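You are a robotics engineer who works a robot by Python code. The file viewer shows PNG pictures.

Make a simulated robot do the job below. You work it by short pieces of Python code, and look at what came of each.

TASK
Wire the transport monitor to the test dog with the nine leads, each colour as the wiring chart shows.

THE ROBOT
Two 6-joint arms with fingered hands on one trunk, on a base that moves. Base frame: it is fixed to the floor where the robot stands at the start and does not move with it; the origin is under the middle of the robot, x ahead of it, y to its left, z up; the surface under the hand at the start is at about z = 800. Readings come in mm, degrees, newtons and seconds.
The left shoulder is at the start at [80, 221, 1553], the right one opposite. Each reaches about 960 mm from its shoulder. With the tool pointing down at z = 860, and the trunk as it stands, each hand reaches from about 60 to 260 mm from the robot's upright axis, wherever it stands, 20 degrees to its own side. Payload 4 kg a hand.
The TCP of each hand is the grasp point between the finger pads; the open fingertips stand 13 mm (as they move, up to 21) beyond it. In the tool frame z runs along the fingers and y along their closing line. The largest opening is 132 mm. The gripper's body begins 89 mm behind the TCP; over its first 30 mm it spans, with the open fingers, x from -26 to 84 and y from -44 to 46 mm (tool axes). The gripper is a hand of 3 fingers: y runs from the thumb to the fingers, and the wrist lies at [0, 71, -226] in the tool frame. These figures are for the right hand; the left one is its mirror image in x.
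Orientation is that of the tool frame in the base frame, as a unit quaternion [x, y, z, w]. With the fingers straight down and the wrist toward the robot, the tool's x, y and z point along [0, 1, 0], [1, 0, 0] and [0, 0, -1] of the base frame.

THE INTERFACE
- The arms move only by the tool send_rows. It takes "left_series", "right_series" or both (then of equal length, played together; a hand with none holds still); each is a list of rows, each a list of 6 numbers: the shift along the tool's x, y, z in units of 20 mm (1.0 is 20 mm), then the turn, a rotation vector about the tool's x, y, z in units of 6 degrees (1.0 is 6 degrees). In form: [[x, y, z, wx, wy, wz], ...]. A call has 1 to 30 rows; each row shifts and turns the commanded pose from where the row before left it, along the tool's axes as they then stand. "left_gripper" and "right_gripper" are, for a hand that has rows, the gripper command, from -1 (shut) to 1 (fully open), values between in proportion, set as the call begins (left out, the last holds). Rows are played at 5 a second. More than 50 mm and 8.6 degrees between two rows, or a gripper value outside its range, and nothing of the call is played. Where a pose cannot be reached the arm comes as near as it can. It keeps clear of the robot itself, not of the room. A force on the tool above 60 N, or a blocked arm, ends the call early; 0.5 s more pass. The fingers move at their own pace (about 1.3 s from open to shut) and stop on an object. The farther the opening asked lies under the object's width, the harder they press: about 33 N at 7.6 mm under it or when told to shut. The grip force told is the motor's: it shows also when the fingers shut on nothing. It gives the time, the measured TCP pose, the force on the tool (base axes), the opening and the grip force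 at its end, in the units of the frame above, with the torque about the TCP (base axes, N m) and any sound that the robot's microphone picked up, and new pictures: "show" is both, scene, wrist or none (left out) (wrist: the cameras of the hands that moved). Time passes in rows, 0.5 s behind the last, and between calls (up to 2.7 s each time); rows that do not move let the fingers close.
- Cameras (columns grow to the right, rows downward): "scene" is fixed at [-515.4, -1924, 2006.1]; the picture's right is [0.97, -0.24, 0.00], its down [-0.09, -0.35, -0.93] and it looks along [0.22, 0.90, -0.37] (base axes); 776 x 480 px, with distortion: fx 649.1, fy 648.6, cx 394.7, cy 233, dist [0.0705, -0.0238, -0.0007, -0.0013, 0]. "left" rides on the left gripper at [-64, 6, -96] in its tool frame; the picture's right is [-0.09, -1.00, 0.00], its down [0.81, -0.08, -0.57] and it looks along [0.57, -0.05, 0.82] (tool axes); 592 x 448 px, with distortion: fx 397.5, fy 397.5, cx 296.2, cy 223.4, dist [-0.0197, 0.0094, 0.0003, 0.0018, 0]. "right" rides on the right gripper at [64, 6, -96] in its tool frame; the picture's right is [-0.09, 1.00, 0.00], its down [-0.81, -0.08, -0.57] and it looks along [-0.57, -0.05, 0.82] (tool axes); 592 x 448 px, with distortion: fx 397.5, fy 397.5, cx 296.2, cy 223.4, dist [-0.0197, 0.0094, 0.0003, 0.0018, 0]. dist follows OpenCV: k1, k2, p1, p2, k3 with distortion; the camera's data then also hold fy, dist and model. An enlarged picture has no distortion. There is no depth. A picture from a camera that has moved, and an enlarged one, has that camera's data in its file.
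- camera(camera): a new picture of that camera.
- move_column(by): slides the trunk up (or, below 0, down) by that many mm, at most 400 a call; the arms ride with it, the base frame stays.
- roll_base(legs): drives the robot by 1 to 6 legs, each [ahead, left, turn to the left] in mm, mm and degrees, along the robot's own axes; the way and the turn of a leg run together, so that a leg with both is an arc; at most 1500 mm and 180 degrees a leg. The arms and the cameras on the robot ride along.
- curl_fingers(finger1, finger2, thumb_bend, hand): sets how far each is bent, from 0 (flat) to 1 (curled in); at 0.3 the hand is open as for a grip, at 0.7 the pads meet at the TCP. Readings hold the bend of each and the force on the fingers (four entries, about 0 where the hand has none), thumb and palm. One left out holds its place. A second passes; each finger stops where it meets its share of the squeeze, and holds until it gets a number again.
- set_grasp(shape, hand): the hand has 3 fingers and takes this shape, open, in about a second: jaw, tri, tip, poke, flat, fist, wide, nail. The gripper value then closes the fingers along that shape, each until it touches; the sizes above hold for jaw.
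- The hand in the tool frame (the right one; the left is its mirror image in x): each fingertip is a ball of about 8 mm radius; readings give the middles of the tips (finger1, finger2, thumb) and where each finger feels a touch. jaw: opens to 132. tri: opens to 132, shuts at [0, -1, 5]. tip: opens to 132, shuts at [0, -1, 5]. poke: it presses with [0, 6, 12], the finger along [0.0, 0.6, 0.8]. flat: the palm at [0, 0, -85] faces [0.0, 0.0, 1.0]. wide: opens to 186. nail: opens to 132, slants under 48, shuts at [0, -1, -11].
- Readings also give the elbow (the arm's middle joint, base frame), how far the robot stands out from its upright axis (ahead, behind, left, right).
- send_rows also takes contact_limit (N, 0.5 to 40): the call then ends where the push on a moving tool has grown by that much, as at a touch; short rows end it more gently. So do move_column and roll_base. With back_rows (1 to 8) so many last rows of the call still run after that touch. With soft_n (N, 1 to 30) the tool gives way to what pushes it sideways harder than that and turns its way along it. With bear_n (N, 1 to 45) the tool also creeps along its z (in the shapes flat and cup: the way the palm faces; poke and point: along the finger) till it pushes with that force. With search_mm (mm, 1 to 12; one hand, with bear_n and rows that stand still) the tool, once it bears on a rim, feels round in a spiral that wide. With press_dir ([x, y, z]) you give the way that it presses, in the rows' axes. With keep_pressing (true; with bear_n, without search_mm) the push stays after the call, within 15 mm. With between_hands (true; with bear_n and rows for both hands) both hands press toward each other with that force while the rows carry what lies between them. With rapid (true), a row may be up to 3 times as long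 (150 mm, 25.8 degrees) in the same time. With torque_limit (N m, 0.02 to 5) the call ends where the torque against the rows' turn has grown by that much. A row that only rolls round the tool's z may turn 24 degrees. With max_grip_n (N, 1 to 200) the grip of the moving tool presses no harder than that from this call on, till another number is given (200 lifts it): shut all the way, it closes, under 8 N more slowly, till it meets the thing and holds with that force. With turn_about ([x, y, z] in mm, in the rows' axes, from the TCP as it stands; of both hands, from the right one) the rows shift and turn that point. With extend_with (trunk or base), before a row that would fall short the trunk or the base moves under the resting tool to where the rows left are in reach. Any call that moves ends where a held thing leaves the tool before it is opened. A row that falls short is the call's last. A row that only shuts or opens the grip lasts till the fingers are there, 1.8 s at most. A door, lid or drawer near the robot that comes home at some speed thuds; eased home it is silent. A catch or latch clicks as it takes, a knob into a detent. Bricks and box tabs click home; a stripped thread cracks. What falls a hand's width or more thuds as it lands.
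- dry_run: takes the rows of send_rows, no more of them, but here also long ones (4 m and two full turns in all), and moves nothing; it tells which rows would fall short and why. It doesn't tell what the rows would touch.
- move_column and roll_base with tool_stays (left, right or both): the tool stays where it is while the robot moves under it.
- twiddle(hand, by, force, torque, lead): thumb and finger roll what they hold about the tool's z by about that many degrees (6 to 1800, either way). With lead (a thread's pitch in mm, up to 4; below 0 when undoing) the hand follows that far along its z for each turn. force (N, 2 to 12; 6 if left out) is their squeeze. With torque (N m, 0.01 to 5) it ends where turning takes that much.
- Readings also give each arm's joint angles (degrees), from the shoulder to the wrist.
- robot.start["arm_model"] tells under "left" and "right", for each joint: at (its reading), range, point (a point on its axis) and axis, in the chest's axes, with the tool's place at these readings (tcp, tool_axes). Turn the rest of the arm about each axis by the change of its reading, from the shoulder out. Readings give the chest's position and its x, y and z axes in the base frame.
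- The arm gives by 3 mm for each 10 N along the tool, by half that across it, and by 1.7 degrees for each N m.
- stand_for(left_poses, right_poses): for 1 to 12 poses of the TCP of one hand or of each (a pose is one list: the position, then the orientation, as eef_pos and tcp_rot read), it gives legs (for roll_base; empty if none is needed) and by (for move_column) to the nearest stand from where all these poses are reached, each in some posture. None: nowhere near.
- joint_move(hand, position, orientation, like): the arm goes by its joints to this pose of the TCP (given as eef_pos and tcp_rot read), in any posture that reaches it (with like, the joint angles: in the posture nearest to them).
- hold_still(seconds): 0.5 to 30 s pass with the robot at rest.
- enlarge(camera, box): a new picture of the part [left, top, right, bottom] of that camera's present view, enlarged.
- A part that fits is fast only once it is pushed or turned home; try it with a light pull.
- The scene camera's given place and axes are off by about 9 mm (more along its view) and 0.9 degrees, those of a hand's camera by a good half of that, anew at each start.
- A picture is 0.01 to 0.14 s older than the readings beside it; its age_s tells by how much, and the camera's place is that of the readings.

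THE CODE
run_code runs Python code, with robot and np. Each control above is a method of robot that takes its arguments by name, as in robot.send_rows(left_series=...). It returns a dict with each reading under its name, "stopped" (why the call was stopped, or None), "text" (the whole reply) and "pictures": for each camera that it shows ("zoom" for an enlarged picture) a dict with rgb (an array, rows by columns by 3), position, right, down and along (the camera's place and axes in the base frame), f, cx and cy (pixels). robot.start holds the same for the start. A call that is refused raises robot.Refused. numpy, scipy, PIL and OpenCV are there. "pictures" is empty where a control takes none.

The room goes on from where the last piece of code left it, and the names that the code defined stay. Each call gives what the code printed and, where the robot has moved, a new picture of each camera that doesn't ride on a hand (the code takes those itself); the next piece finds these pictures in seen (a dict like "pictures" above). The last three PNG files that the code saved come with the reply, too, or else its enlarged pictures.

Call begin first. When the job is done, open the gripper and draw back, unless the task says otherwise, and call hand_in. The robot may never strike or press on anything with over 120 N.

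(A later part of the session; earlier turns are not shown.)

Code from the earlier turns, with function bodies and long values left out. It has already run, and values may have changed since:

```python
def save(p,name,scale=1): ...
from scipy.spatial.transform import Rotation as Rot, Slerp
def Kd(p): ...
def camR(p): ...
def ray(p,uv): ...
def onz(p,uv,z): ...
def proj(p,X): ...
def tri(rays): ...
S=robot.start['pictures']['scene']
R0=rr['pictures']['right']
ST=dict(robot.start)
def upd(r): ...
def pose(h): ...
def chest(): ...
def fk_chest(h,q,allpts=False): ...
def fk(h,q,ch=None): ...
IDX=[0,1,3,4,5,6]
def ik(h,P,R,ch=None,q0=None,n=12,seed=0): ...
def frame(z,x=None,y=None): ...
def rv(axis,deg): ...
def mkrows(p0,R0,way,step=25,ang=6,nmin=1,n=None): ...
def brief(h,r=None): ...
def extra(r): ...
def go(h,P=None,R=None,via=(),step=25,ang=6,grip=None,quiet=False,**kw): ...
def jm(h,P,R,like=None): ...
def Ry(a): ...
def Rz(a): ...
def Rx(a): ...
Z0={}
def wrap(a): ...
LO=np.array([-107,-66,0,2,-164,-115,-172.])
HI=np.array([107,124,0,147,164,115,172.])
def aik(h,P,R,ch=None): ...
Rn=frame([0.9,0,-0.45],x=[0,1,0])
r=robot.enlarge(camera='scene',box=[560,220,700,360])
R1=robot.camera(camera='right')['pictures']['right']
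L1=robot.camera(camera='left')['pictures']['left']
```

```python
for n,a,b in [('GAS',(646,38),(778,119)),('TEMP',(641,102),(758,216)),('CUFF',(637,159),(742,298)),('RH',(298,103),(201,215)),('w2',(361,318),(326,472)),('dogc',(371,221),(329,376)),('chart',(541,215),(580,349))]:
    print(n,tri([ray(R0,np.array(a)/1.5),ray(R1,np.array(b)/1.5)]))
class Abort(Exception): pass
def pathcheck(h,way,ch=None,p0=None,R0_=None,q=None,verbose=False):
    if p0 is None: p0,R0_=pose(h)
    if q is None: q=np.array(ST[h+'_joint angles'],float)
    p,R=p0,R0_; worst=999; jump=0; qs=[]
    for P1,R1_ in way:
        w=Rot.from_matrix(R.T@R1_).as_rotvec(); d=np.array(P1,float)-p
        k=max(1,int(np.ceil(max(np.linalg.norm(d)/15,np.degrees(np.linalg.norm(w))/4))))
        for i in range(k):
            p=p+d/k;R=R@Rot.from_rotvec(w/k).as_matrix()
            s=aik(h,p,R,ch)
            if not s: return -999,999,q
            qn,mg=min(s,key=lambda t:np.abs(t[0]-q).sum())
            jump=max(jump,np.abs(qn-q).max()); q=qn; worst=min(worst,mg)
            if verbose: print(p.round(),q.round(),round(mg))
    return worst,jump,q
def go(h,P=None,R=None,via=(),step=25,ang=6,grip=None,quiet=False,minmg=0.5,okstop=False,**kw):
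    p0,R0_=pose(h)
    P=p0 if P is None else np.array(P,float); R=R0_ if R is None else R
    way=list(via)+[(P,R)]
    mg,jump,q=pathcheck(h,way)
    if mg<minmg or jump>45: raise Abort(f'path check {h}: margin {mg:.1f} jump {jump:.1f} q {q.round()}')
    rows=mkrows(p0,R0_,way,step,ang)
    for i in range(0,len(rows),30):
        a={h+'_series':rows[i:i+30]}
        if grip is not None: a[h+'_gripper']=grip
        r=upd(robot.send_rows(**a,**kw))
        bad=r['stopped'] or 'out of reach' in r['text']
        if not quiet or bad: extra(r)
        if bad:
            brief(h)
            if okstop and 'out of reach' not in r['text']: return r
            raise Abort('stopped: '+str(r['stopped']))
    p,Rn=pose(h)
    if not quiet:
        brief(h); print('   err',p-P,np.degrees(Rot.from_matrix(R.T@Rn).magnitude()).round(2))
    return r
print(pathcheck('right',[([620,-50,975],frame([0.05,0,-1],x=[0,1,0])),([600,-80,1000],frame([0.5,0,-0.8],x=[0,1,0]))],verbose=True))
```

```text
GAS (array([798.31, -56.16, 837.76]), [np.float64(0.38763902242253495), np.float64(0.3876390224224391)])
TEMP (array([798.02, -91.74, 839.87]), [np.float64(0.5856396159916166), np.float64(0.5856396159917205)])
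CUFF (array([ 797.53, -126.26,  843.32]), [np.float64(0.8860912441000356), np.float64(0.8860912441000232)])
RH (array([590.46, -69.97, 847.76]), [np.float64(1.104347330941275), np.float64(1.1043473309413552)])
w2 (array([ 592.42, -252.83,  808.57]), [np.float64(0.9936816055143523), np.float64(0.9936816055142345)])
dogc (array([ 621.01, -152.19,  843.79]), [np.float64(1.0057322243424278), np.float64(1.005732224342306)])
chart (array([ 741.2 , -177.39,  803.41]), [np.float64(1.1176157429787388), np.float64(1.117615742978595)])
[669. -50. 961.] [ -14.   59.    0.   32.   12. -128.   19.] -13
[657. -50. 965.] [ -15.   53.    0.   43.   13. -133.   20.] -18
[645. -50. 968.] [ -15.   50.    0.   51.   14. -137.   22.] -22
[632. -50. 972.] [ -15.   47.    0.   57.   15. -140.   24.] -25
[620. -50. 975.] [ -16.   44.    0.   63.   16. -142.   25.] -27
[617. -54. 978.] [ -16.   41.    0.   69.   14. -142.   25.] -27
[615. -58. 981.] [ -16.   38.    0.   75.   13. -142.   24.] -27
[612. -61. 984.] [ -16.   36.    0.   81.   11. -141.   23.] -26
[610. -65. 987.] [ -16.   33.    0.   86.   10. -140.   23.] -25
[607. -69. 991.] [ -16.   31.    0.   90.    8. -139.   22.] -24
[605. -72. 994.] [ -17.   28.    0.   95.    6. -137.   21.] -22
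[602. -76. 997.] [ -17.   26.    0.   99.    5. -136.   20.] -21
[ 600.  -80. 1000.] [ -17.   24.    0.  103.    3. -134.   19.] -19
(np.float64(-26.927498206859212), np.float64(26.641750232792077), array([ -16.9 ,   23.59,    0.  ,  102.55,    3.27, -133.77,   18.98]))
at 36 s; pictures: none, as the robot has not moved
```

```python
BOX={'table':([370,-570,700],[1010,1000,800]),'dog':([403,-158,800],[623,200,846]),'monitor':([796,-155,800],[990,185,1030]),'wall':([1040,-2000,0],[1200,2000,3000]),
     'chart1':([738,-545,800],[900,-172,860]),'chart2':([770,-545,860],[900,-172,930]),'chart3':([805,-545,930],[900,-172,1000]),'chart4':([835,-545,1000],[900,-172,1070])}
def handspheres(h,gap=None):
    s=1 if h=='right' else -1
    gap=ST[h+'_finger_gap'] if gap is None else gap
    g=gap/2+8; k=max(g,38)
    L=[(12,g,5,8),(-12,g,5,8),(0,-g,4,8)]
    for x in (13,-13):
        L+=[(x,(g+k)/2,-15,10),(x,k,-35,12),(x,(k+35)/2,-62,13)]
    L+=[(0,-(g+k)/2,-15,10),(0,-k,-35,12),(0,-(k+35)/2,-62,13)]
    L+=[(0,22,-105,26),(0,-22,-105,26),(0,0,-130,42),(64*s,6,-106,21),(35*s,6,-115,22),(0,35,-180,40),(0,71,-226,52)]
    return np.array(L,float)
def clearance(h,P,R,q=None,gap=None,ch=None,skip=()):
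    L=handspheres(h,gap); Cn=P+L[:,:3]@R.T; rad=L[:,3]
    if q is not None:
        pts=fk(h,q,ch)[2]
        ex=[pts[3]+(pts[5]-pts[3])*t for t in (0,.25,.5,.75)]
        Cn=np.vstack([Cn,ex]);rad=np.r_[rad,[70,55,50,45]]
    best=(999,None,None)
    for n,(lo,hi) in BOX.items():
        if n in skip: continue
        d=np.linalg.norm(np.maximum(0,np.maximum(np.array(lo)-Cn,Cn-np.array(hi))),axis=1)-rad
        i=d.argmin()
        if d[i]<best[0]: best=(round(float(d[i]),1),n,int(i))
    return best
def jway(h,qs,n=None):
    q=np.array(ST[h+'_joint angles'],float); p0,R0_=pose(h); pf,Rf,_=fk(h,q); way=[]
    off=p0-pf
    for q1 in qs:
        k=int(np.ceil(np.abs(q1-q).max()/4))+1
        for i in range(1,k+1):
            qq=q+(q1-q)*i/k; p,R,_=fk(h,qq); way.append((p,R,qq))
        q=np.array(q1,float)
    # blend out model offset
    return [(p+off*max(0,1-(i+1)/6),R,qq) for i,(p,R,qq) in enumerate(way)]
def goj(h,P,R,viaq=(),minclear=15,dry=False,**kw):
    q=np.array(viaq[-1] if len(viaq) else ST[h+'_joint angles'],float)
    s=[t for t in aik(h,P,R) if t[1]>0.5]
    if not s: raise Abort('no ik '+str(aik(h,P,R)))
    s=[t for t in s if np.sign(t[0][5])==np.sign(q[5])] or s
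    q1=s[0][0]
    way=jway(h,[np.array(v,float) for v in viaq]+[q1])
    cl=min((clearance(h,p,R_,qq) for p,R_,qq in way),key=lambda t:t[0])
    print('goj',h,q1.round(),'clear',cl,'zmin',min(p[2] for p,_,_ in way).round(),'zmax',max(p[2] for p,_,_ in way).round())
    if dry: return way
    if cl[0]<minclear: raise Abort('clearance')
    return go(h,P,R,via=[(p,R_) for p,R_,_ in way[:-1]],step=40,ang=8,minmg=-1,**kw)
print(clearance('right',*pose('right')))
for P,R in [([600,-50,1000],frame([0.3,0,-1],x=[-1,0,0])),([620,-50,1000],frame([0,0,-1],x=[1,0,0])),([620,-50,980],frame([0.1,0,-1],x=[-1,0,0])),([620,-50,980],frame([0.4,0,-1],x=[-1,0,0]))]:
    print(aik('right',P,R))
    try: goj('right',P,R,dry=True)
    except Abort as e: print(e)
```

```text
(28.3, 'monitor', 7)
[(array([ -27.8 ,   27.24,    0.  ,   94.17,  -49.83, -118.05,  -81.95]), np.float64(-3.0475253954093517)), (array([-27.8 ,  27.24,   0.  ,  94.17, 130.17, 118.05,  98.05]), np.float64(-3.047525395409366))]
no ik [(array([ -27.8 ,   27.24,    0.  ,   94.17,  -49.83, -118.05,  -81.95]), np.float64(-3.0475253954093517)), (array([-27.8 ,  27.24,   0.  ,  94.17, 130.17, 118.05,  98.05]), np.float64(-3.047525395409366))]
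[(array([ -10.44,   32.7 ,    0.  ,   86.62,   41.27, -105.63,  116.85]), np.float64(9.368464564645194)), (array([ -10.44,   32.7 ,    0.  ,   86.62, -138.73,  105.63,  -63.15]), np.float64(9.368464564645194))]
goj right [ -10.   33.    0.   87.   41. -106.  117.] clear (2.1, 'monitor', 0) zmin 954.0 zmax 1000.0
[(array([-24.89,  34.79,   0.  ,  79.22, 134.73, 119.48,  95.75]), np.float64(-4.478287799277155)), (array([ -24.89,   34.79,    0.  ,   79.22,  -45.27, -119.48,  -84.25]), np.float64(-4.478287799277169))]
no ik [(array([-24.89,  34.79,   0.  ,  79.22, 134.73, 119.48,  95.75]), np.float64(-4.478287799277155)), (array([ -24.89,   34.79,    0.  ,   79.22,  -45.27, -119.48,  -84.25]), np.float64(-4.478287799277169))]
[(array([ -27.74,   25.76,    0.  ,   91.77,  -49.28, -111.67,  -75.78]), np.float64(3.328323439332223)), (array([-27.74,  25.76,   0.  ,  91.77, 130.72, 111.67, 104.22]), np.float64(3.328323439332223))]
goj right [ -28.   26.    0.   92.  -49. -112.  -76.] clear (4.9, 'monitor', 1) zmin 936.0 zmax 980.0
at 36 s; pictures: none, as the robot has not moved
```

```python
def col(by,**kw):
    r=upd(robot.move_column(by=float(by),**kw)); extra(r)
    if r['stopped']: raise Abort(r['stopped'])
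    print('chest',chest()[0]); return r
def grip(h,g,n=2,**kw):
    r=upd(robot.send_rows(**{h+'_series':[[0]*6]*n,h+'_gripper':float(g)},**kw)); extra(r); return r
col(130)
Rxf=frame([0,0,-1],x=[1,0,0]); Rxb=frame([0,0,-1],x=[-1,0,0])
goj('right',[600,-150,1100],Rxf)
col(-100)
VIEWS=[]
def snap(h,name=None,scale=1.5,keep=True):
    p=robot.camera(camera=h)['pictures'][h]; p['tcp']=pose(h); p['hand']=h
    if keep: VIEWS.append(p)
    if name: save(p,name+'.png',scale)
    return p
snap('right','a')
```

```text
chest [   6.1    0.4 1511.2]
goj right [  -0.   27.    0.   92.   44. -111.  110.] clear (37.7, 'monitor', 0) zmin 1068.0 zmax 1100.0
Traceback (most recent call last):
  File "code13", line 10, in <module>
    goj('right',[600,-150,1100],Rxf)
    ~~~^^^^^^^^^^^^^^^^^^^^^^^^^^^^^
  File "code12", line 48, in goj
    return go(h,P,R,via=[(p,R_) for p,R_,_ in way[:-1]],step=40,ang=8,minmg=-1,**kw)
  File "code11", line 25, in go
    if mg<minmg or jump>45: raise Abort(f'path check {h}: margin {mg:.1f} jump {jump:.1f} q {q.round()}')
                            ^^^^^^^^^^^^^^^^^^^^^^^^^^^^^^^^^^^^^^^^^^^^^^^^^^^^^^^^^^^^^^^^^^^^^^^^^^^^^
Abort: path check right: margin -999.0 jump 999.0 q [ -14.   73.    0.    2.   10. -114.   15.]
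at 38 s; pictures: scene
```

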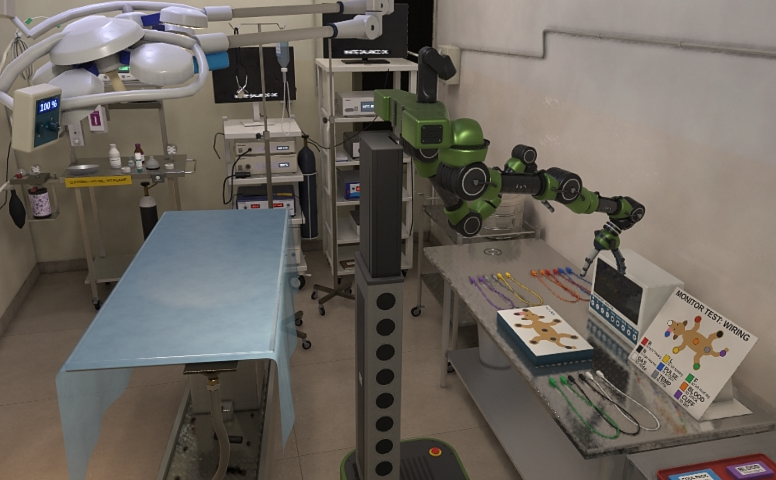

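```python
col(60)
Rxf=frame([0,0,-1],x=[1,0,0]); Rxb=frame([0,0,-1],x=[-1,0,0])
s=aik('right',[620,-200,1130],Rxf); print(s)
q=[t[0] for t in s if t[0][5]<0][0]
jm('right',[620,-200,1130],Rxf,like=q)
VIEWS=[]
def snap(h,name=None,scale=1.5,keep=True):
    p=robot.camera(camera=h)['pictures'][h]; p['tcp']=pose(h); p['hand']=h
    if keep: VIEWS.append(p)
    if name: save(p,name+'.png',scale)
    return p
_=snap('right','a')
print(chest())
```

```text
chest [   5.7    1.  1571. ]
[(array([   5.27,   28.5 ,    0.  ,   84.01, -136.69,  110.13,  -78.95]), np.float64(4.866098504478941)), (array([   5.27,   28.5 ,    0.  ,   84.01,   43.31, -110.13,  101.05]), np.float64(4.866098504478913))]
right p [ 620.3 -200.8 1130. ] z [ 0.  0. -1.] x [1. 0. 0.] F [0.3, -0.4, -0.1] gap 132.0 gf 0.1 q [   5   28    0   85   43 -111  101] stop: None
(array([   5.2,    0.7, 1572.6]), array([[ 1.,  0.,  0.],
       [ 0.,  1.,  0.],
       [-0., -0.,  1.]]))
at 43 s; pictures: scene, a.png
```

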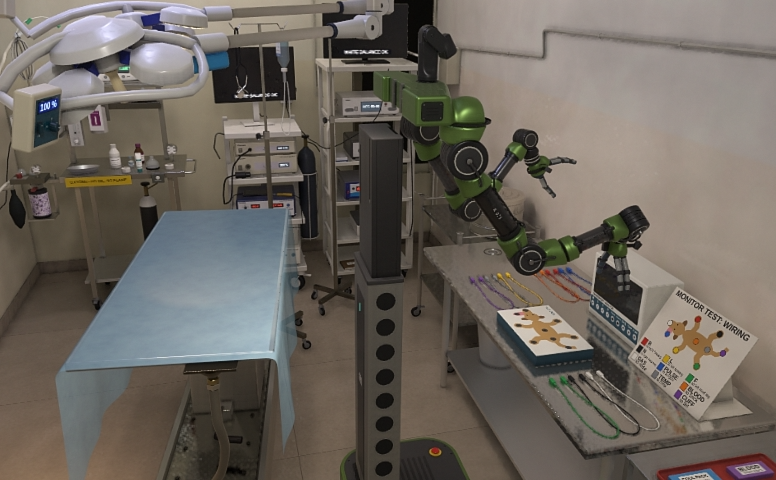

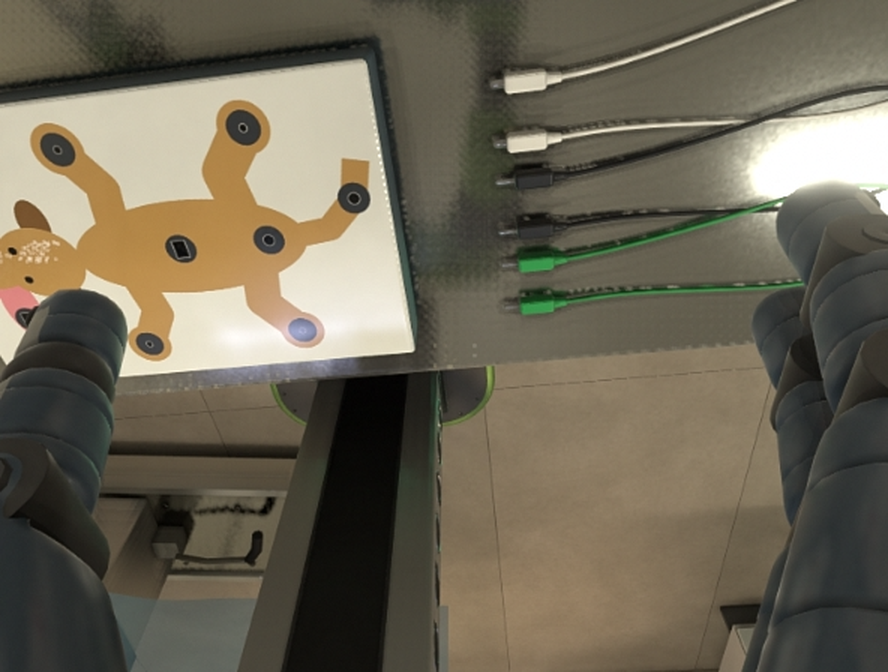

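```python
col(-190)
go('right',[590,-255,880],Rxf)
p=snap('right','a')
def zoom(h,box,name=None,scale=1):
    p=robot.enlarge(camera=h,box=[int(v) for v in box])['pictures']['zoom']
    if h!='scene': p['tcp']=pose(h); p['hand']=h
    if name: save(p,name+'.png',scale)
    return p
z=zoom('right',[200,60,400,260],'b',1.5); print(z['rgb'].shape,{k:v for k,v in z.items() if k not in('rgb','tcp')})
```

```text
chest [   4.3   -0.2 1382.9]
right p [ 587.8 -254.9  879.3] z [ 0.  0. -1.] x [1. 0. 0.] F [0.0, 0.3, 0.9] gap 132.0 gf 0.0 q [  12   22    0   84   42 -109   91] stop: None
   err [-2.2  0.1 -0.7] 0.16
(450, 592, 3) {'position': array([ 651.2, -260.9,  972.8]), 'right': array([-0.09, -1.  , -0.  ]), 'down': array([-0.81,  0.07,  0.57]), 'along': array([-0.57,  0.05, -0.82]), 'f': 891.2, 'cx': 288.0, 'cy': 368.1, 'age_s': 0.047, 'hand': 'right'}
at 48 s; pictures: scene, a.png, b.png
```

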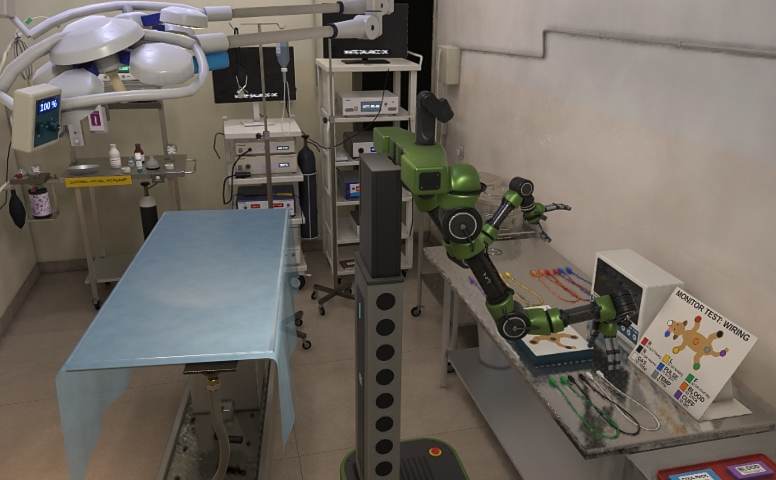

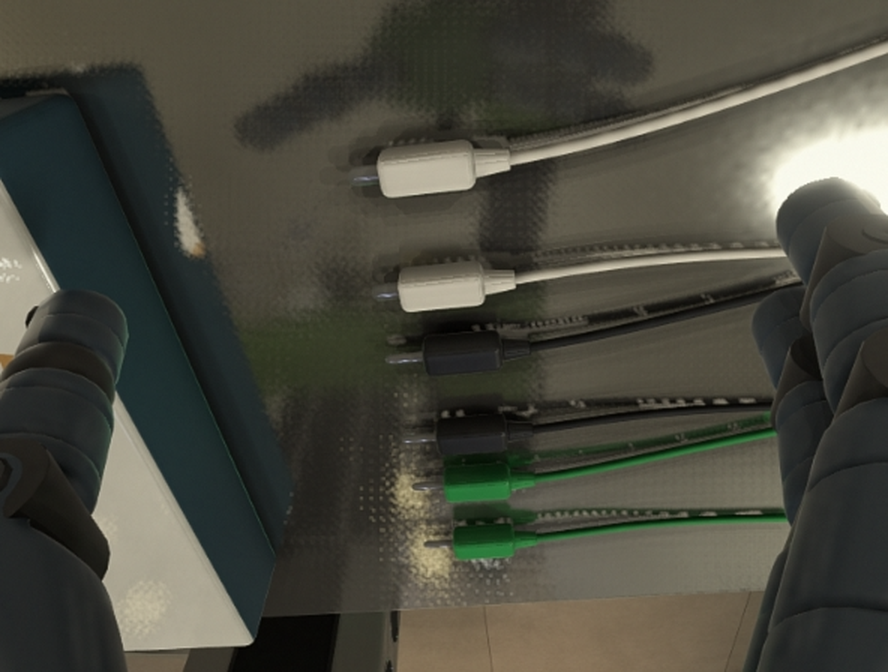

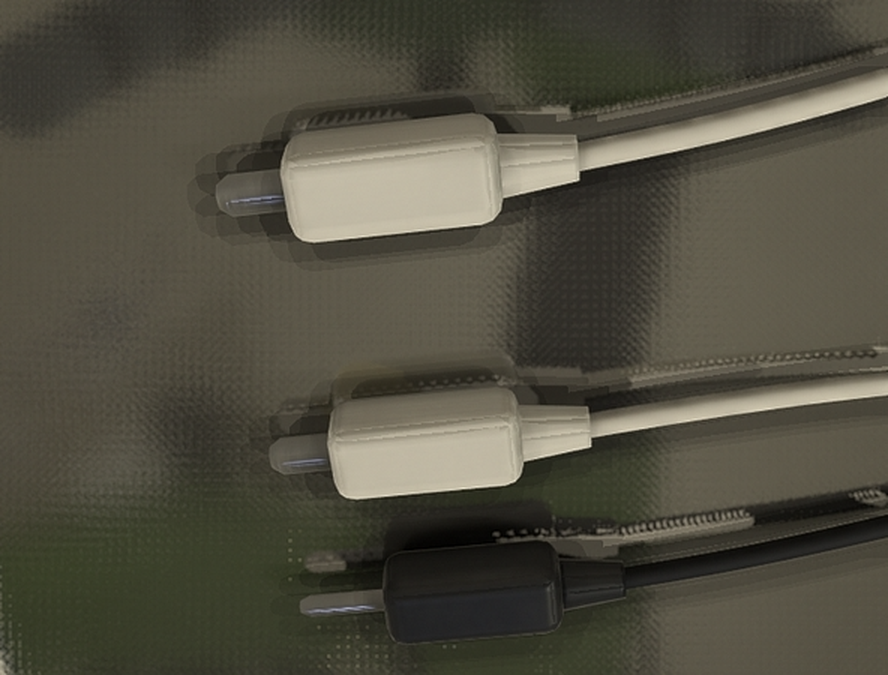

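```python
CAM0={'right':(np.array([64,6,-96.]),None),'left':(np.array([-64,6,-96.]),None)}
for h,p in [('right',VIEWS[-1]),('left',L1)]:
    P,R=p['tcp'] if 'tcp' in p else (None,None)
    if P is None:
        p=snap('left',keep=False); P,R=p['tcp']
    Rc=Rot.from_matrix(R.T@camR(p)).as_matrix(); print(h,R.T@(p['position']-P),'\n',Rc)
    CAM0[h]=(CAM0[h][0],Rc)
def lookpose(h,cpos,tgt,roll):
    cpos=np.array(cpos,float); a=np.array(tgt,float)-cpos; a/=np.linalg.norm(a)
    ref=np.array([0,-1,0.]) if abs(a[1])<0.9 else np.array([1,0,0.])
    Rw=frame(a,x=ref)@Rz(np.radians(roll))
    R=Rw@CAM0[h][1].T
    return cpos-R@CAM0[h][0],R
def bestlook(h,cpos,tgt,minclear=25,rolls=range(-180,180,10),ch=None,wq=0.05):
    q0=np.array(ST[h+'_joint angles']); out=[]
    for ro in rolls:
        P,R=lookpose(h,cpos,tgt,ro)
        for q,mg in aik(h,P,R,ch):
            if q[5]<-15 and mg>4:
                cl=clearance(h,P,R,q,ch=ch)
                if cl[0]>minclear: out.append((min(mg,15)-wq*np.abs(q-q0).sum(),ro,P,R,q,mg,cl))
    out.sort(key=lambda t:-t[0]); return out
def look(h,cpos,tgt,name=None,rolls=range(-180,180,10),scale=1.5,**kw):
    o=bestlook(h,cpos,tgt,rolls=rolls,**kw)
    if not o: raise Abort('no look pose')
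    _,ro,P,R,q,mg,cl=o[0]; print('roll',ro,'P',P)
    goj(h,P,R,quiet=True)
    return snap(h,name,scale)
go('right',[600,-230,980],Rxf,quiet=True)
for cpos,tgt in [([620,0,1100],[510,0,845]),([560,-20,1030],[798,0,840]),([600,-60,980],[798,-50,840]),([500,-100,1080],[520,0,845]),([640,10,930],[798,0,840]),([480,-150,1050],[700,0,840])]:
    print(cpos,[(o[1],o[2].round(),round(o[5]),o[6]) for o in bestlook('right',cpos,tgt)[:4]])
```

```text
right [ 63.57   6.13 -93.37] 
 [[-0.09 -0.81 -0.57]
 [ 1.   -0.08 -0.05]
 [ 0.   -0.58  0.82]]
left [-61.9    6.7  -97.68] 
 [[-0.09  0.82  0.57]
 [-1.   -0.08 -0.05]
 [-0.   -0.57  0.82]]
Traceback (most recent call last):
  File "code16", line 30, in <module>
    go('right',[600,-230,980],Rxf,quiet=True)
    ~~^^^^^^^^^^^^^^^^^^^^^^^^^^^^^^^^^^^^^^^
  File "code11", line 25, in go
    if mg<minmg or jump>45: raise Abort(f'path check {h}: margin {mg:.1f} jump {jump:.1f} q {q.round()}')
                            ^^^^^^^^^^^^^^^^^^^^^^^^^^^^^^^^^^^^^^^^^^^^^^^^^^^^^^^^^^^^^^^^^^^^^^^^^^^^^
Abort: path check right: margin -2.1 jump 1.9 q [   9.   28.    0.   91.   46. -117.  104.]
at 48 s; pictures: none, as the robot has not moved
```

```python
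def graspG(h,th,w=13.0):
    s=1 if h=='right' else -1
    d=w+16; sb=12/d; cb=np.sqrt(1-sb*sb)
    v=np.array([s*cb,sb,0]); z=np.array([0,0,1.]); t=np.radians(th)
    a=np.cos(t)*z+np.sin(t)*v; k=-np.sin(t)*z+np.cos(t)*v
    return np.array([-6*s,-0.4,4.5]),np.array([a,np.cross(k,a),k]).T
def plugR(a,k):
    a=np.array(a,float);a/=np.linalg.norm(a);k=np.array(k,float);k=k-a*(k@a);k/=np.linalg.norm(k)
    return np.array([a,np.cross(k,a),k]).T
def toolfor(h,C,Rp,th,G=None):
    c,Gm=G if G is not None else graspG(h,th); R=Rp@Gm.T
    return np.array(C,float)-R@c,R
def mgn(h,P,R,ch):
    s=[t for t in aik(h,P,R,ch) if t[0][5]<0]
    return (min(s[0][1],abs(s[0][0][5])-10) if s else -99)
th=35
tasks={'mon y150':([778,150,840],plugR([1,0,0],[0,0,1])),'mon y-126':([778,-126,840],plugR([1,0,0],[0,0,1])),
'pick g':([420,-262,808],plugR([0,1,0],[0,0,1])),'pick w':([590,-262,808],plugR([0,1,0],[0,0,1])),
'dogLH k+y':([433,-72,865],plugR([0,0,-1],[0,1,0])),'dogRF k+y':([590,70,865],plugR([0,0,-1],[0,1,0])),
'dogLH k-y':([433,-72,865],plugR([0,0,-1],[0,-1,0])),'dogRF k-y':([590,70,865],plugR([0,0,-1],[0,-1,0])),
'dogLH k-x':([433,-72,865],plugR([0,0,-1],[-1,0,0])),'dogRF k-x':([590,70,865],plugR([0,0,-1],[-1,0,0])),
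'dogLH k+x':([433,-72,865],plugR([0,0,-1],[1,0,0])),'dogRF k+x':([590,70,865],plugR([0,0,-1],[1,0,0]))}
for h in ['left','right']:
  print(h,list(tasks))
  for by in ([-300,-150,0] if h=='left' else [0,150,300]):
    for bx in [-200,-100,0]:
      for cz in [1200,1350]:
        ch=(np.array([bx+5,by,cz]),np.eye(3))
        print(bx,by,cz,[int(mgn(h,*toolfor(h,C,Rp,th),ch)) for C,Rp in tasks.values()])
```

```text
left ['mon y150', 'mon y-126', 'pick g', 'pick w', 'dogLH k+y', 'dogRF k+y', 'dogLH k-y', 'dogRF k-y', 'dogLH k-x', 'dogRF k-x', 'dogLH k+x', 'dogRF k+x']
-200 -300 1200 [-99, -99, 3, -99, 7, -99, -31, -99, 28, 51, -99, -99]
-200 -300 1350 [-99, -99, 1, -99, 26, -99, -14, -99, 44, 35, -99, -99]
-100 -300 1200 [-99, 42, 5, -1, 3, 24, -37, -16, 11, 40, -31, -99]
-100 -300 1350 [-99, -99, -3, -99, 23, 33, -28, -99, 29, 40, -17, -99]
0 -300 1200 [21, 32, 4, 4, 2, 16, -39, -23, -2, 21, -35, -99]
0 -300 1350 [38, 50, -1, -1, 25, 28, -35, -13, 17, 38, -27, -99]
-200 -150 1200 [-99, -99, -99, -99, -3, 22, -33, -99, 22, 42, -99, -99]
-200 -150 1350 [-99, -99, -99, -99, 14, -99, -99, -99, 36, 47, -99, -99]
-100 -150 1200 [37, 51, -4, -99, -7, 10, -47, -22, 15, 35, -19, -99]
-100 -150 1350 [-99, -99, -99, -99, 10, 29, -31, -99, 28, 51, -7, -99]
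0 -150 1200 [25, 41, -6, 0, -6, 4, -53, -35, 7, 20, -21, -25]
0 -150 1350 [42, 43, 14, -99, 11, 24, -42, -22, 19, 37, -13, -99]
-200 0 1200 [-99, -99, -99, -99, -1, 10, -99, -99, 15, 35, -99, -99]
-200 0 1350 [-99, -99, -99, -99, 0, -99, -99, -99, 26, 48, -99, -99]
-100 0 1200 [43, 16, -99, -99, 4, 0, -40, -99, 7, 26, -5, -99]
-100 0 1350 [-99, -99, -99, -99, -6, 17, -99, -99, 17, 39, -99, -99]
0 0 1200 [33, 52, -99, -99, 10, -6, -57, -41, -2, 19, -7, -14]
0 0 1350 [52, 28, -99, -99, -2, 11, -32, -99, 6, 32, 1, -99]
right ['mon y150', 'mon y-126', 'pick g', 'pick w', 'dogLH k+y', 'dogRF k+y', 'dogLH k-y', 'dogRF k-y', 'dogLH k-x', 'dogRF k-x', 'dogLH k+x', 'dogRF k+x']
-200 0 1200 [-99, -99, -26, -99, -32, -99, -4, 2, 22, 31, -99, -99]
-200 0 1350 [-99, -99, -99, -99, -99, -99, 13, -99, 35, -99, -99, -99]
-100 0 1200 [-99, 45, -39, -99, -48, -99, -7, -6, 14, 21, -18, -99]
-100 0 1350 [-99, -99, -16, -99, -31, -99, 9, 7, 27, 32, -6, -99]
0 0 1200 [50, 35, -47, -31, -54, -99, -5, 1, 6, 12, -20, -99]
0 0 1350 [24, 51, -25, 1, -42, -99, 10, -2, 18, 22, -12, -99]
-200 150 1200 [-99, -99, -99, -99, -32, -99, 7, 10, 28, 35, -99, -99]
-200 150 1350 [-99, -99, -99, -99, -14, -99, 25, -99, 44, 48, -99, -99]
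-100 150 1200 [48, 37, -34, -99, -37, -99, 3, 0, 11, 27, -31, -99]
-100 150 1350 [-99, -99, -99, -99, -28, -99, 23, 18, 29, 40, -17, -99]
0 150 1200 [43, 26, -43, -18, -40, -41, 2, -5, -2, 19, -34, -14]
0 150 1350 [41, 43, -19, -99, -35, -99, 25, 12, 17, 32, -26, -99]
-200 300 1200 [-99, -99, -99, -99, -21, -99, 19, 23, 29, 42, -99, -99]
-200 300 1350 [-99, -99, -99, -99, -9, -99, 32, -99, 41, 46, -99, -99]
-100 300 1200 [43, 26, -99, -99, -24, -22, 12, 11, 12, 35, -39, -99]
-100 300 1350 [-99, -99, -99, -99, -16, -99, 23, 30, 30, 52, -99, -99]
0 300 1200 [33, 21, -26, -99, -25, -34, 4, 5, -1, 20, -47, -25]
0 300 1350 [52, 38, -99, -99, -19, -22, 13, 24, 18, 37, -35, -99]
at 48 s; pictures: none, as the robot has not moved
```

```python
def mkch(bx,by,hd,cz):
    C=Rz(np.radians(hd)); return (np.array([bx,by,cz])+C@np.array([7,0,0]),C)
def scan(h,poses,bxs=(-200,-150,-100,-50,0,40),bys=range(-500,701,50),hds=(0,),czs=(1150,1200,1250,1300,1350,1400,1450),top=6,cl=True):
    out=[]
    for bx in bxs:
        for by in bys:
            for hd in hds:
                for cz in czs:
                    ch=mkch(bx,by,hd,cz); m=99
                    for P,R in poses:
                        m=min(m,mgn(h,P,R,ch))
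                        if m<0: break
                    if m>0: out.append((round(m,1),bx,by,hd,cz))
    out.sort(reverse=True); res=[]
    for o in out:
        ch=mkch(*o[1:]); qs=[[t for t in aik(h,P,R,ch) if t[0][5]<0][0][0] for P,R in poses]
        ez=min(fk(h,q,ch)[2][3][2] for q in qs)
        if ez>960: res.append((o,round(ez),[q.round().astype(int).tolist() for q in qs]))
        if len(res)>=top: break
    return res
for h in ['left','right']:
    for nm,C in [('g',[420,-262,808]),('w',[590,-262,808]),('pur',[440,571,808]),('blue',[913,571,808])]:
        print(h,nm)
        for o in scan(h,[toolfor(h,C,plugR([0,1,0],[0,0,1]),35)],bys=range(-700,701,100),top=3): print('   ',o)
```

```text
left g
    ((np.float64(36.4), 0, -700, 0, 1350), 979, [[10, -16, 0, 110, -27, -52, 136]])
    ((np.float64(35.2), -50, -700, 0, 1350), 974, [[9, -8, 0, 103, -28, -54, 137]])
    ((np.float64(33.8), -100, -700, 0, 1350), 975, [[7, 0, 0, 95, -29, -54, 138]])
left w
    ((np.float64(32.8), 40, -700, 0, 1350), 980, [[7, 4, 0, 90, -30, -54, 139]])
    ((np.float64(31.2), 0, -700, 0, 1350), 989, [[6, 10, 0, 82, -31, -53, 141]])
    ((np.float64(31.2), -150, -700, 0, 1250), 973, [[5, 37, 0, 59, -31, -56, 141]])
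left pur
    ((np.float64(40.8), 40, -400, 0, 1200), 962, [[66, 45, 0, 52, 25, -54, 64]])
    ((np.float64(40.6), 0, 100, 0, 1350), 975, [[16, -11, 0, 106, -23, -51, 129]])
    ((np.float64(40.5), -50, 100, 0, 1350), 974, [[13, -4, 0, 99, -24, -52, 131]])
left blue
right g
    ((np.float64(32.4), 0, -600, 0, 1400), 1119, [[-44, 36, 0, 34, 49, -82, -11]])
    ((np.float64(31.2), 40, -600, 0, 1400), 1087, [[-47, 28, 0, 48, 49, -84, -5]])
    ((np.float64(30.8), 40, -700, 0, 1300), 1040, [[-54, 40, 0, 44, 49, -84, 6]])
right w
    ((np.float64(21.7), 40, -500, 0, 1350), 1115, [[-29, 45, 0, 25, 44, -93, -21]])
    ((np.float64(21.3), 40, -600, 0, 1250), 1070, [[-36, 55, 0, 23, 47, -94, -10]])
    ((np.float64(17.6), 40, -400, 0, 1400), 1127, [[-20, 37, 0, 31, 40, -97, -28]])
right pur
    ((np.float64(31.2), 40, 300, 0, 1450), 1128, [[-40, 25, 0, 43, 48, -84, -15]])
    ((np.float64(30.8), 0, 200, 0, 1350), 1096, [[-45, 42, 0, 33, 49, -84, -7]])
    ((np.float64(30.6), 40, 100, 0, 1250), 1037, [[-54, 50, 0, 35, 49, -84, 6]])
right blue
at 48 s; pictures: none, as the robot has not moved
```

```python
go('right',[620,-240,930],Rxf,quiet=True)
for cpos,tgt in [([620,0,1100],[510,0,845]),([560,-20,1030],[798,0,840]),([600,-60,980],[798,-50,840]),([500,-100,1080],[520,0,845]),([640,10,960],[798,0,840]),([480,-150,1050],[700,0,840]),([450,0,1080],[550,0,840]),([550,-200,1050],[540,0,840])]:
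    print(cpos,[(o[1],o[2].round().tolist(),round(o[5]),o[6]) for o in bestlook('right',cpos,tgt)[:4]])
for nm,uv,z in [('op table corner',(278,360),900),('op table far',(289,209),900),('table fl',(424,248),800),('table fr',(588,453),800),('table bl',(535,236),800),('trolley',(630,455),800)]:
    print(nm,onz(S,uv,z))
```

```text
[620, 0, 1100] [(0, [577.0, 0.0, 993.0], 14, (132.9, 'dog', 1)), (10, [577.0, -0.0, 993.0], 17, (128.4, 'dog', 2)), (20, [577.0, -1.0, 993.0], 18, (123.5, 'dog', 2)), (-10, [577.0, 1.0, 993.0], 11, (127.8, 'dog', 1))]
[560, -20, 1030] [(-70, [651.0, -10.0, 959.0], 27, (46.3, 'dog', 2)), (-60, [651.0, -10.0, 959.0], 34, (51.0, 'dog', 2)), (-80, [650.0, -10.0, 959.0], 21, (43.3, 'dog', 2)), (-90, [650.0, -10.0, 958.0], 15, (42.0, 'dog', 2))]
[600, -60, 980] [(-120, [693.0, -53.0, 912.0], 16, (30.2, 'dog', 9)), (-30, [696.0, -54.0, 915.0], 62, (28.1, 'dog', 10)), (-130, [693.0, -53.0, 912.0], 15, (38.9, 'dog', 9)), (-20, [696.0, -54.0, 916.0], 69, (30.7, 'dog', 14))]
[500, -100, 1080] [(-30, [511.0, -54.0, 975.0], 18, (92.0, 'dog', 1)), (10, [512.0, -55.0, 974.0], 21, (83.9, 'dog', 1)), (-20, [512.0, -54.0, 975.0], 27, (88.8, 'dog', 1)), (0, [512.0, -55.0, 974.0], 23, (84.7, 'dog', 1))]
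[640, 10, 960] [(-150, [730.0, 6.0, 888.0], 21, (26.1, 'monitor', 1)), (-160, [730.0, 5.0, 888.0], 22, (33.1, 'monitor', 1)), (-170, [730.0, 5.0, 888.0], 24, (40.7, 'monitor', 1)), (-180, [730.0, 4.0, 888.0], 25, (48.5, 'monitor', 1))]
[480, -150, 1050] [(-40, [556.0, -97.0, 981.0], 17, (101.4, 'dog', 10)), (-30, [556.0, -98.0, 981.0], 24, (101.5, 'dog', 14)), (-20, [556.0, -98.0, 981.0], 32, (100.1, 'dog', 14)), (-10, [557.0, -98.0, 981.0], 40, (101.1, 'dog', 14))]
[450, 0, 1080] [(-50, [496.0, 2.0, 974.0], 16, (90.9, 'dog', 2)), (-40, [496.0, 2.0, 974.0], 23, (94.3, 'dog', 2)), (-30, [497.0, 1.0, 974.0], 21, (98.4, 'dog', 2)), (-20, [497.0, 1.0, 974.0], 21, (102.8, 'dog', 2))]
[550, -200, 1050] [(10, [549.0, -121.0, 966.0], 35, (58.0, 'dog', 1)), (20, [549.0, -121.0, 966.0], 31, (60.3, 'dog', 1)), (-20, [549.0, -120.0, 967.0], 18, (58.5, 'dog', 1)), (0, [549.0, -120.0, 966.0], 34, (56.9, 'dog', 1))]
op table corner [-449.42 -149.91  900.  ]
op table far [-285.45 1267.02  900.  ]
table fl [310.51 831.87 800.  ]
table fr [ 338.53 -653.53  800.  ]
table bl [893.84 848.06 800.  ]
trolley [ 444.28 -685.8   800.  ]
at 49 s; pictures: scene
```

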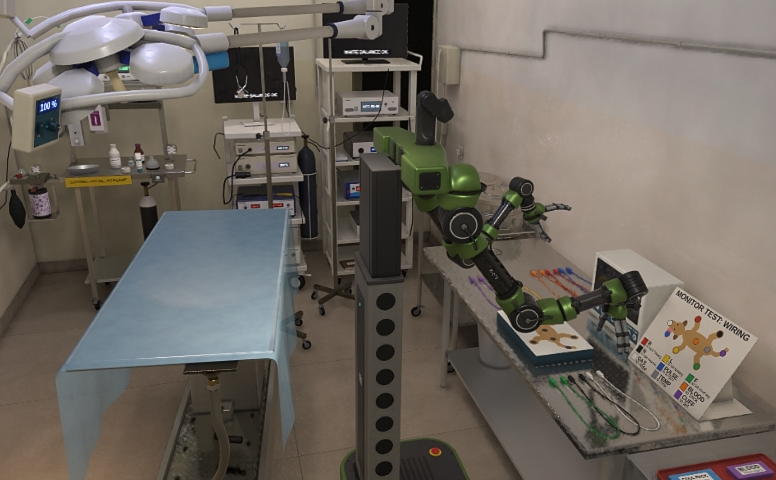

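```python
VIEWS.clear()
look('right',[550,-200,1050],[540,0,840],rolls=[10])
look('right',[620,0,1100],[510,0,845],'a',rolls=[10])
look('right',[500,-100,1080],[520,0,845],rolls=[-20])
look('right',[450,0,1080],[550,0,840],rolls=[-40])
look('right',[480,-150,1050],[700,0,840],rolls=[-10])
look('right',[560,-20,1030],[798,0,840],'b',rolls=[-60])
z=zoom('right',[200,130,400,330],'c',1.5)
```

```text
roll 10 P [ 548.75 -120.73  965.96]
goj right [ 10.  -4.   0. 112.  78. -74.  90.] clear (52.0, 'dog', 1) zmin 918.0 zmax 967.0
roll 10 P [576.78  -0.47 992.86]
goj right [-21.  23.   0. 102.  27. -98. 121.] clear (53.7, 'dog', 1) zmin 950.0 zmax 993.0
roll -20 P [511.59 -54.02 974.65]
goj right [  1.  -6.   0. 118.  70. -88.  63.] clear (76.8, 'dog', 1) zmin 955.0 zmax 986.0
roll -40 P [496.38   1.81 974.2 ]
goj right [-16.  -7.   0. 124.  42. -89.  48.] clear (90.9, 'dog', 1) zmin 969.0 zmax 975.0
roll -10 P [556.66 -98.46 980.61]
goj right [  8. -10.   0. 104.  89. -75.   9.] clear (93.5, 'dog', 2) zmin 968.0 zmax 981.0
roll -60 P [650.81 -10.01 959.27]
goj right [ -7.   9.   0.  96.  42. -81.  -1.] clear (51.0, 'dog', 2) zmin 958.0 zmax 978.0
at 68 s; pictures: scene, a.png, b.png, c.png
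```

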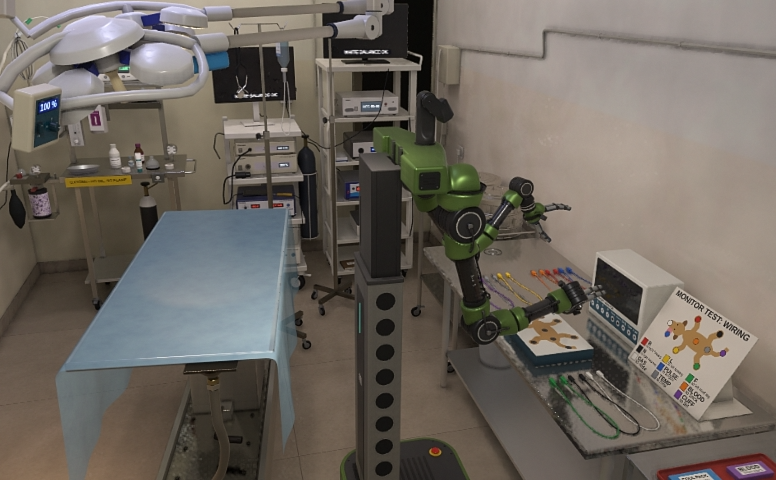

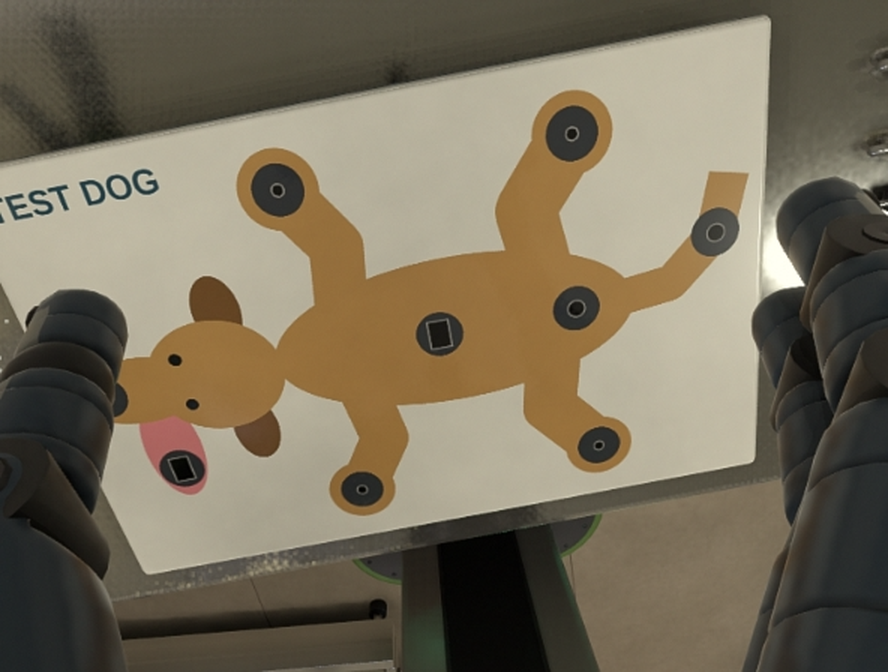

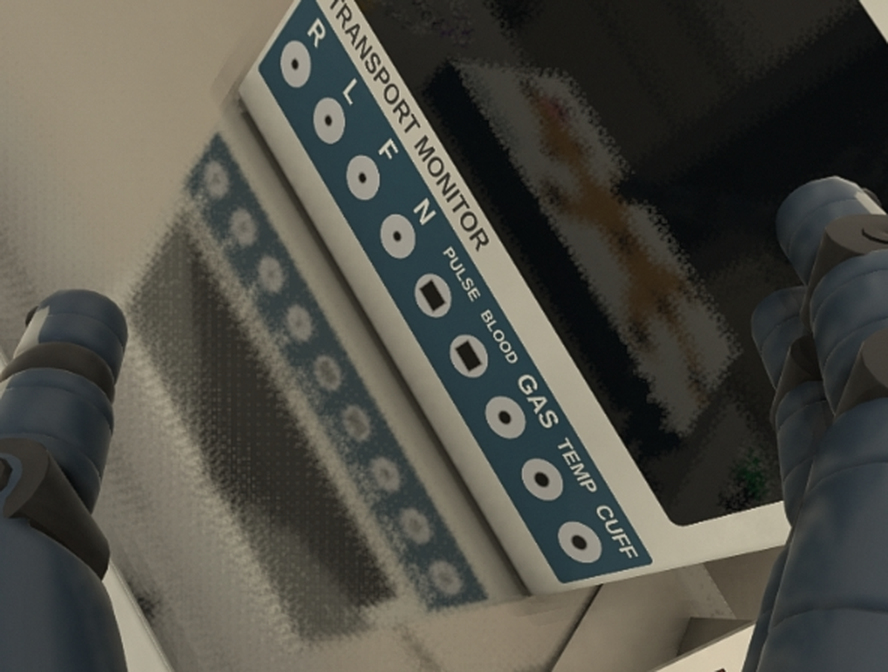

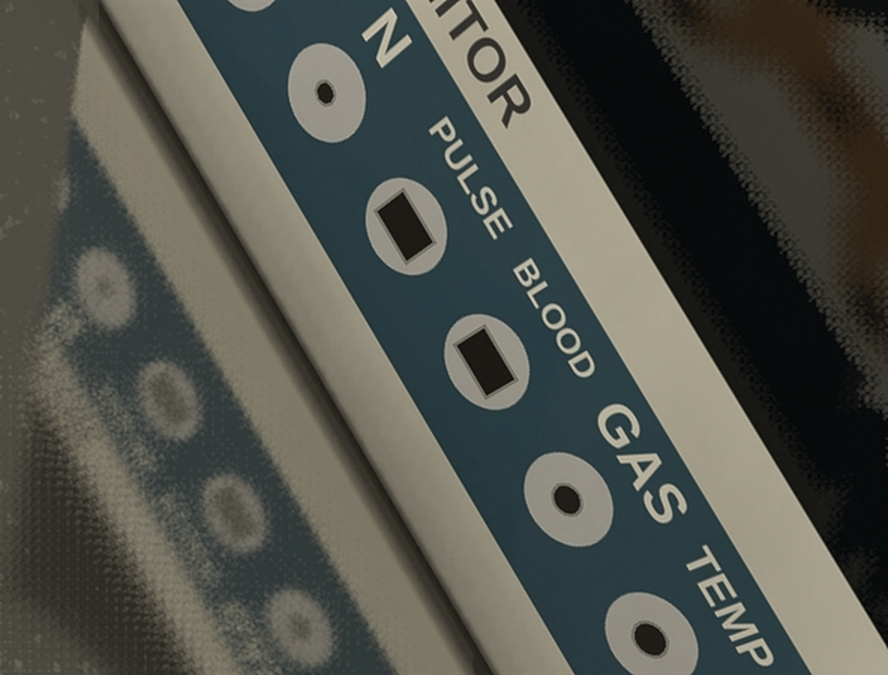

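```python
look('right',[600,-60,1000],[798,-30,840],rolls=[-20])
look('right',[600,60,1020],[760,40,840],rolls=[-120])
look('right',[500,60,1040],[520,60,845],rolls=range(-120,-60,10))
z=zoom('right',[150,100,450,350],'a',1.5)
look('right',[560,120,1060],[520,100,845],rolls=range(-40,40,10))
goj('right',[600,-330,1080],frame([0.75,0,-0.66],x=[0,1,0.5]))
for cpos,tgt in [([550,200,1050],[540,50,840]),([620,30,1100],[510,30,845]),([500,100,1080],[520,20,845]),([450,0,1080],[550,0,840]),([480,150,1050],[700,0,840]),([560,20,1030],[798,20,840])]:
    print(cpos,[(o[1],o[2].round().tolist(),round(o[5]),o[6][0]) for o in bestlook('left',cpos,tgt)[:5]])
```

```text
roll -20 P [690.77 -45.52 930.01]
goj right [ -6.   7.   0.  82.  73. -51.  -1.] clear (51.6, 'dog', 2) zmin 931.0 zmax 957.0
Traceback (most recent call last):
  File "code21", line 3, in <module>
    look('right',[600,60,1020],[760,40,840],rolls=[-120])
    ~~~~^^^^^^^^^^^^^^^^^^^^^^^^^^^^^^^^^^^^^^^^^^^^^^^^^
  File "code16", line 26, in look
    if not o: raise Abort('no look pose')
              ^^^^^^^^^^^^^^^^^^^^^^^^^^^
Abort: no look pose
at 71 s; pictures: scene
```

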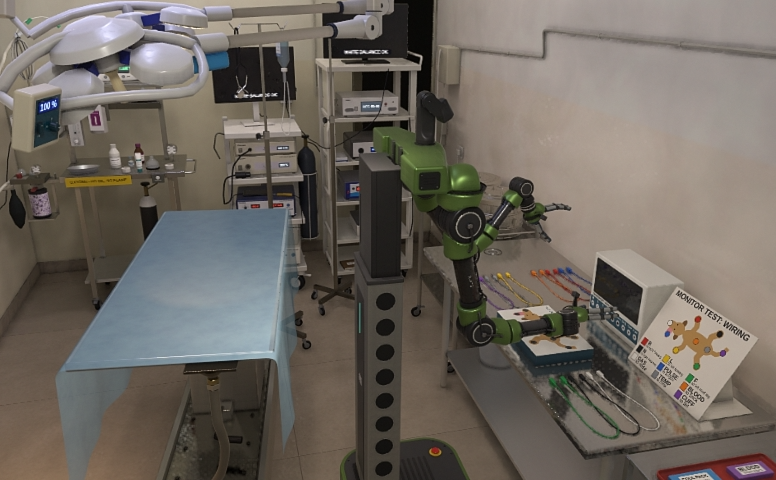

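```python
def tlook(*a,**k):
    try: return look(*a,**k)
    except Abort as e: print('skip',a[1],e)
tlook('right',[600,60,1020],[760,40,840],rolls=range(-100,-30,10))
tlook('right',[500,60,1040],[520,60,845],rolls=range(-80,0,10))
z=zoom('right',[150,100,450,350],'a',1.5)
tlook('right',[560,100,1060],[520,100,845],rolls=range(0,60,10))
for P in ([600,-330,1080],[620,-330,1050]):
  for R in (frame([0.75,0,-0.66],x=[0,1,0.5]),frame([0.9,0,-0.4],x=[0,1,1])): print(aik('right',P,R)[:1])
for cpos,tgt in [([550,200,1050],[540,50,840]),([620,30,1100],[510,30,845]),([500,100,1080],[520,20,845]),([450,0,1080],[550,0,840]),([480,150,1050],[700,0,840]),([560,20,1030],[798,20,840])]:
    print(cpos,[(o[1],o[2].round().tolist(),round(o[5]),o[6][0]) for o in bestlook('left',cpos,tgt)[:5]])
```

```text
roll -40 P [678.16  52.24 935.27]
goj right [-20.  12.   0.  89.  36. -61.  29.] clear (44.5, 'dog', 9) zmin 931.0 zmax 936.0
roll -40 P [513.9   61.81 925.32]
goj right [-22.   4.   0. 108.  45. -92.  61.] clear (42.0, 'dog', 2) zmin 925.0 zmax 934.0
roll 0 P [541.62 100.02 945.94]
goj right [-34.  15.   0. 103.  23. -79. 113.] clear (59.2, 'dog', 2) zmin 925.0 zmax 946.0
[(array([  18.8 ,   20.38,    0.  ,  118.67,   21.32, -131.46,   11.23]), np.float64(-16.45757903077913))]
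[(array([  25.05,    8.5 ,    0.  ,  123.57, -140.35,  107.18, -157.55]), np.float64(7.816057631704211))]
[(array([  17.95,   19.66,    0.  ,  113.34, -160.53,  125.58, -170.75]), np.float64(-10.57789163579207))]
[(array([  23.8 ,    8.34,    0.  ,  117.83,   38.09, -101.98,   19.41]), np.float64(13.017814143506413))]
[550, 200, 1050] [(20, [547.0, 132.0, 956.0], 16, 54.5), (10, [548.0, 133.0, 956.0], 24, 53.1), (0, [548.0, 133.0, 956.0], 31, 53.0), (-10, [547.0, 133.0, 956.0], 33, 54.2), (-20, [547.0, 133.0, 956.0], 30, 56.7)]
[620, 30, 1100] [(-20, [576.0, 31.0, 993.0], 16, 123.8), (-30, [576.0, 31.0, 993.0], 17, 119.2), (-10, [576.0, 30.0, 993.0], 14, 128.8), (-40, [576.0, 31.0, 993.0], 18, 114.9), (-50, [575.0, 32.0, 993.0], 17, 111.3)]
[500, 100, 1080] [(30, [511.0, 62.0, 971.0], 17, 93.0), (20, [511.0, 62.0, 971.0], 25, 90.2), (10, [511.0, 63.0, 971.0], 25, 88.0), (0, [511.0, 63.0, 971.0], 22, 86.5), (-110, [509.0, 65.0, 970.0], 15, 108.4)]
[450, 0, 1080] [(50, [496.0, -2.0, 974.0], 16, 90.7), (40, [496.0, -1.0, 974.0], 23, 94.1), (30, [496.0, -1.0, 974.0], 21, 98.1), (20, [496.0, -1.0, 974.0], 21, 102.5), (10, [496.0, -0.0, 974.0], 21, 107.3)]
[480, 150, 1050] [(40, [556.0, 98.0, 980.0], 17, 101.1), (30, [556.0, 98.0, 980.0], 24, 100.3), (20, [556.0, 98.0, 980.0], 32, 100.0), (50, [555.0, 98.0, 980.0], 12, 92.7), (10, [556.0, 99.0, 980.0], 40, 101.3)]
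[560, 20, 1030] [(90, [650.0, 18.0, 958.0], 15, 41.8), (80, [650.0, 18.0, 958.0], 21, 42.5), (70, [651.0, 18.0, 958.0], 27, 45.0), (60, [651.0, 18.0, 959.0], 35, 49.0), (50, [651.0, 18.0, 959.0], 43, 54.6)]
at 80 s; pictures: scene, a.png
```

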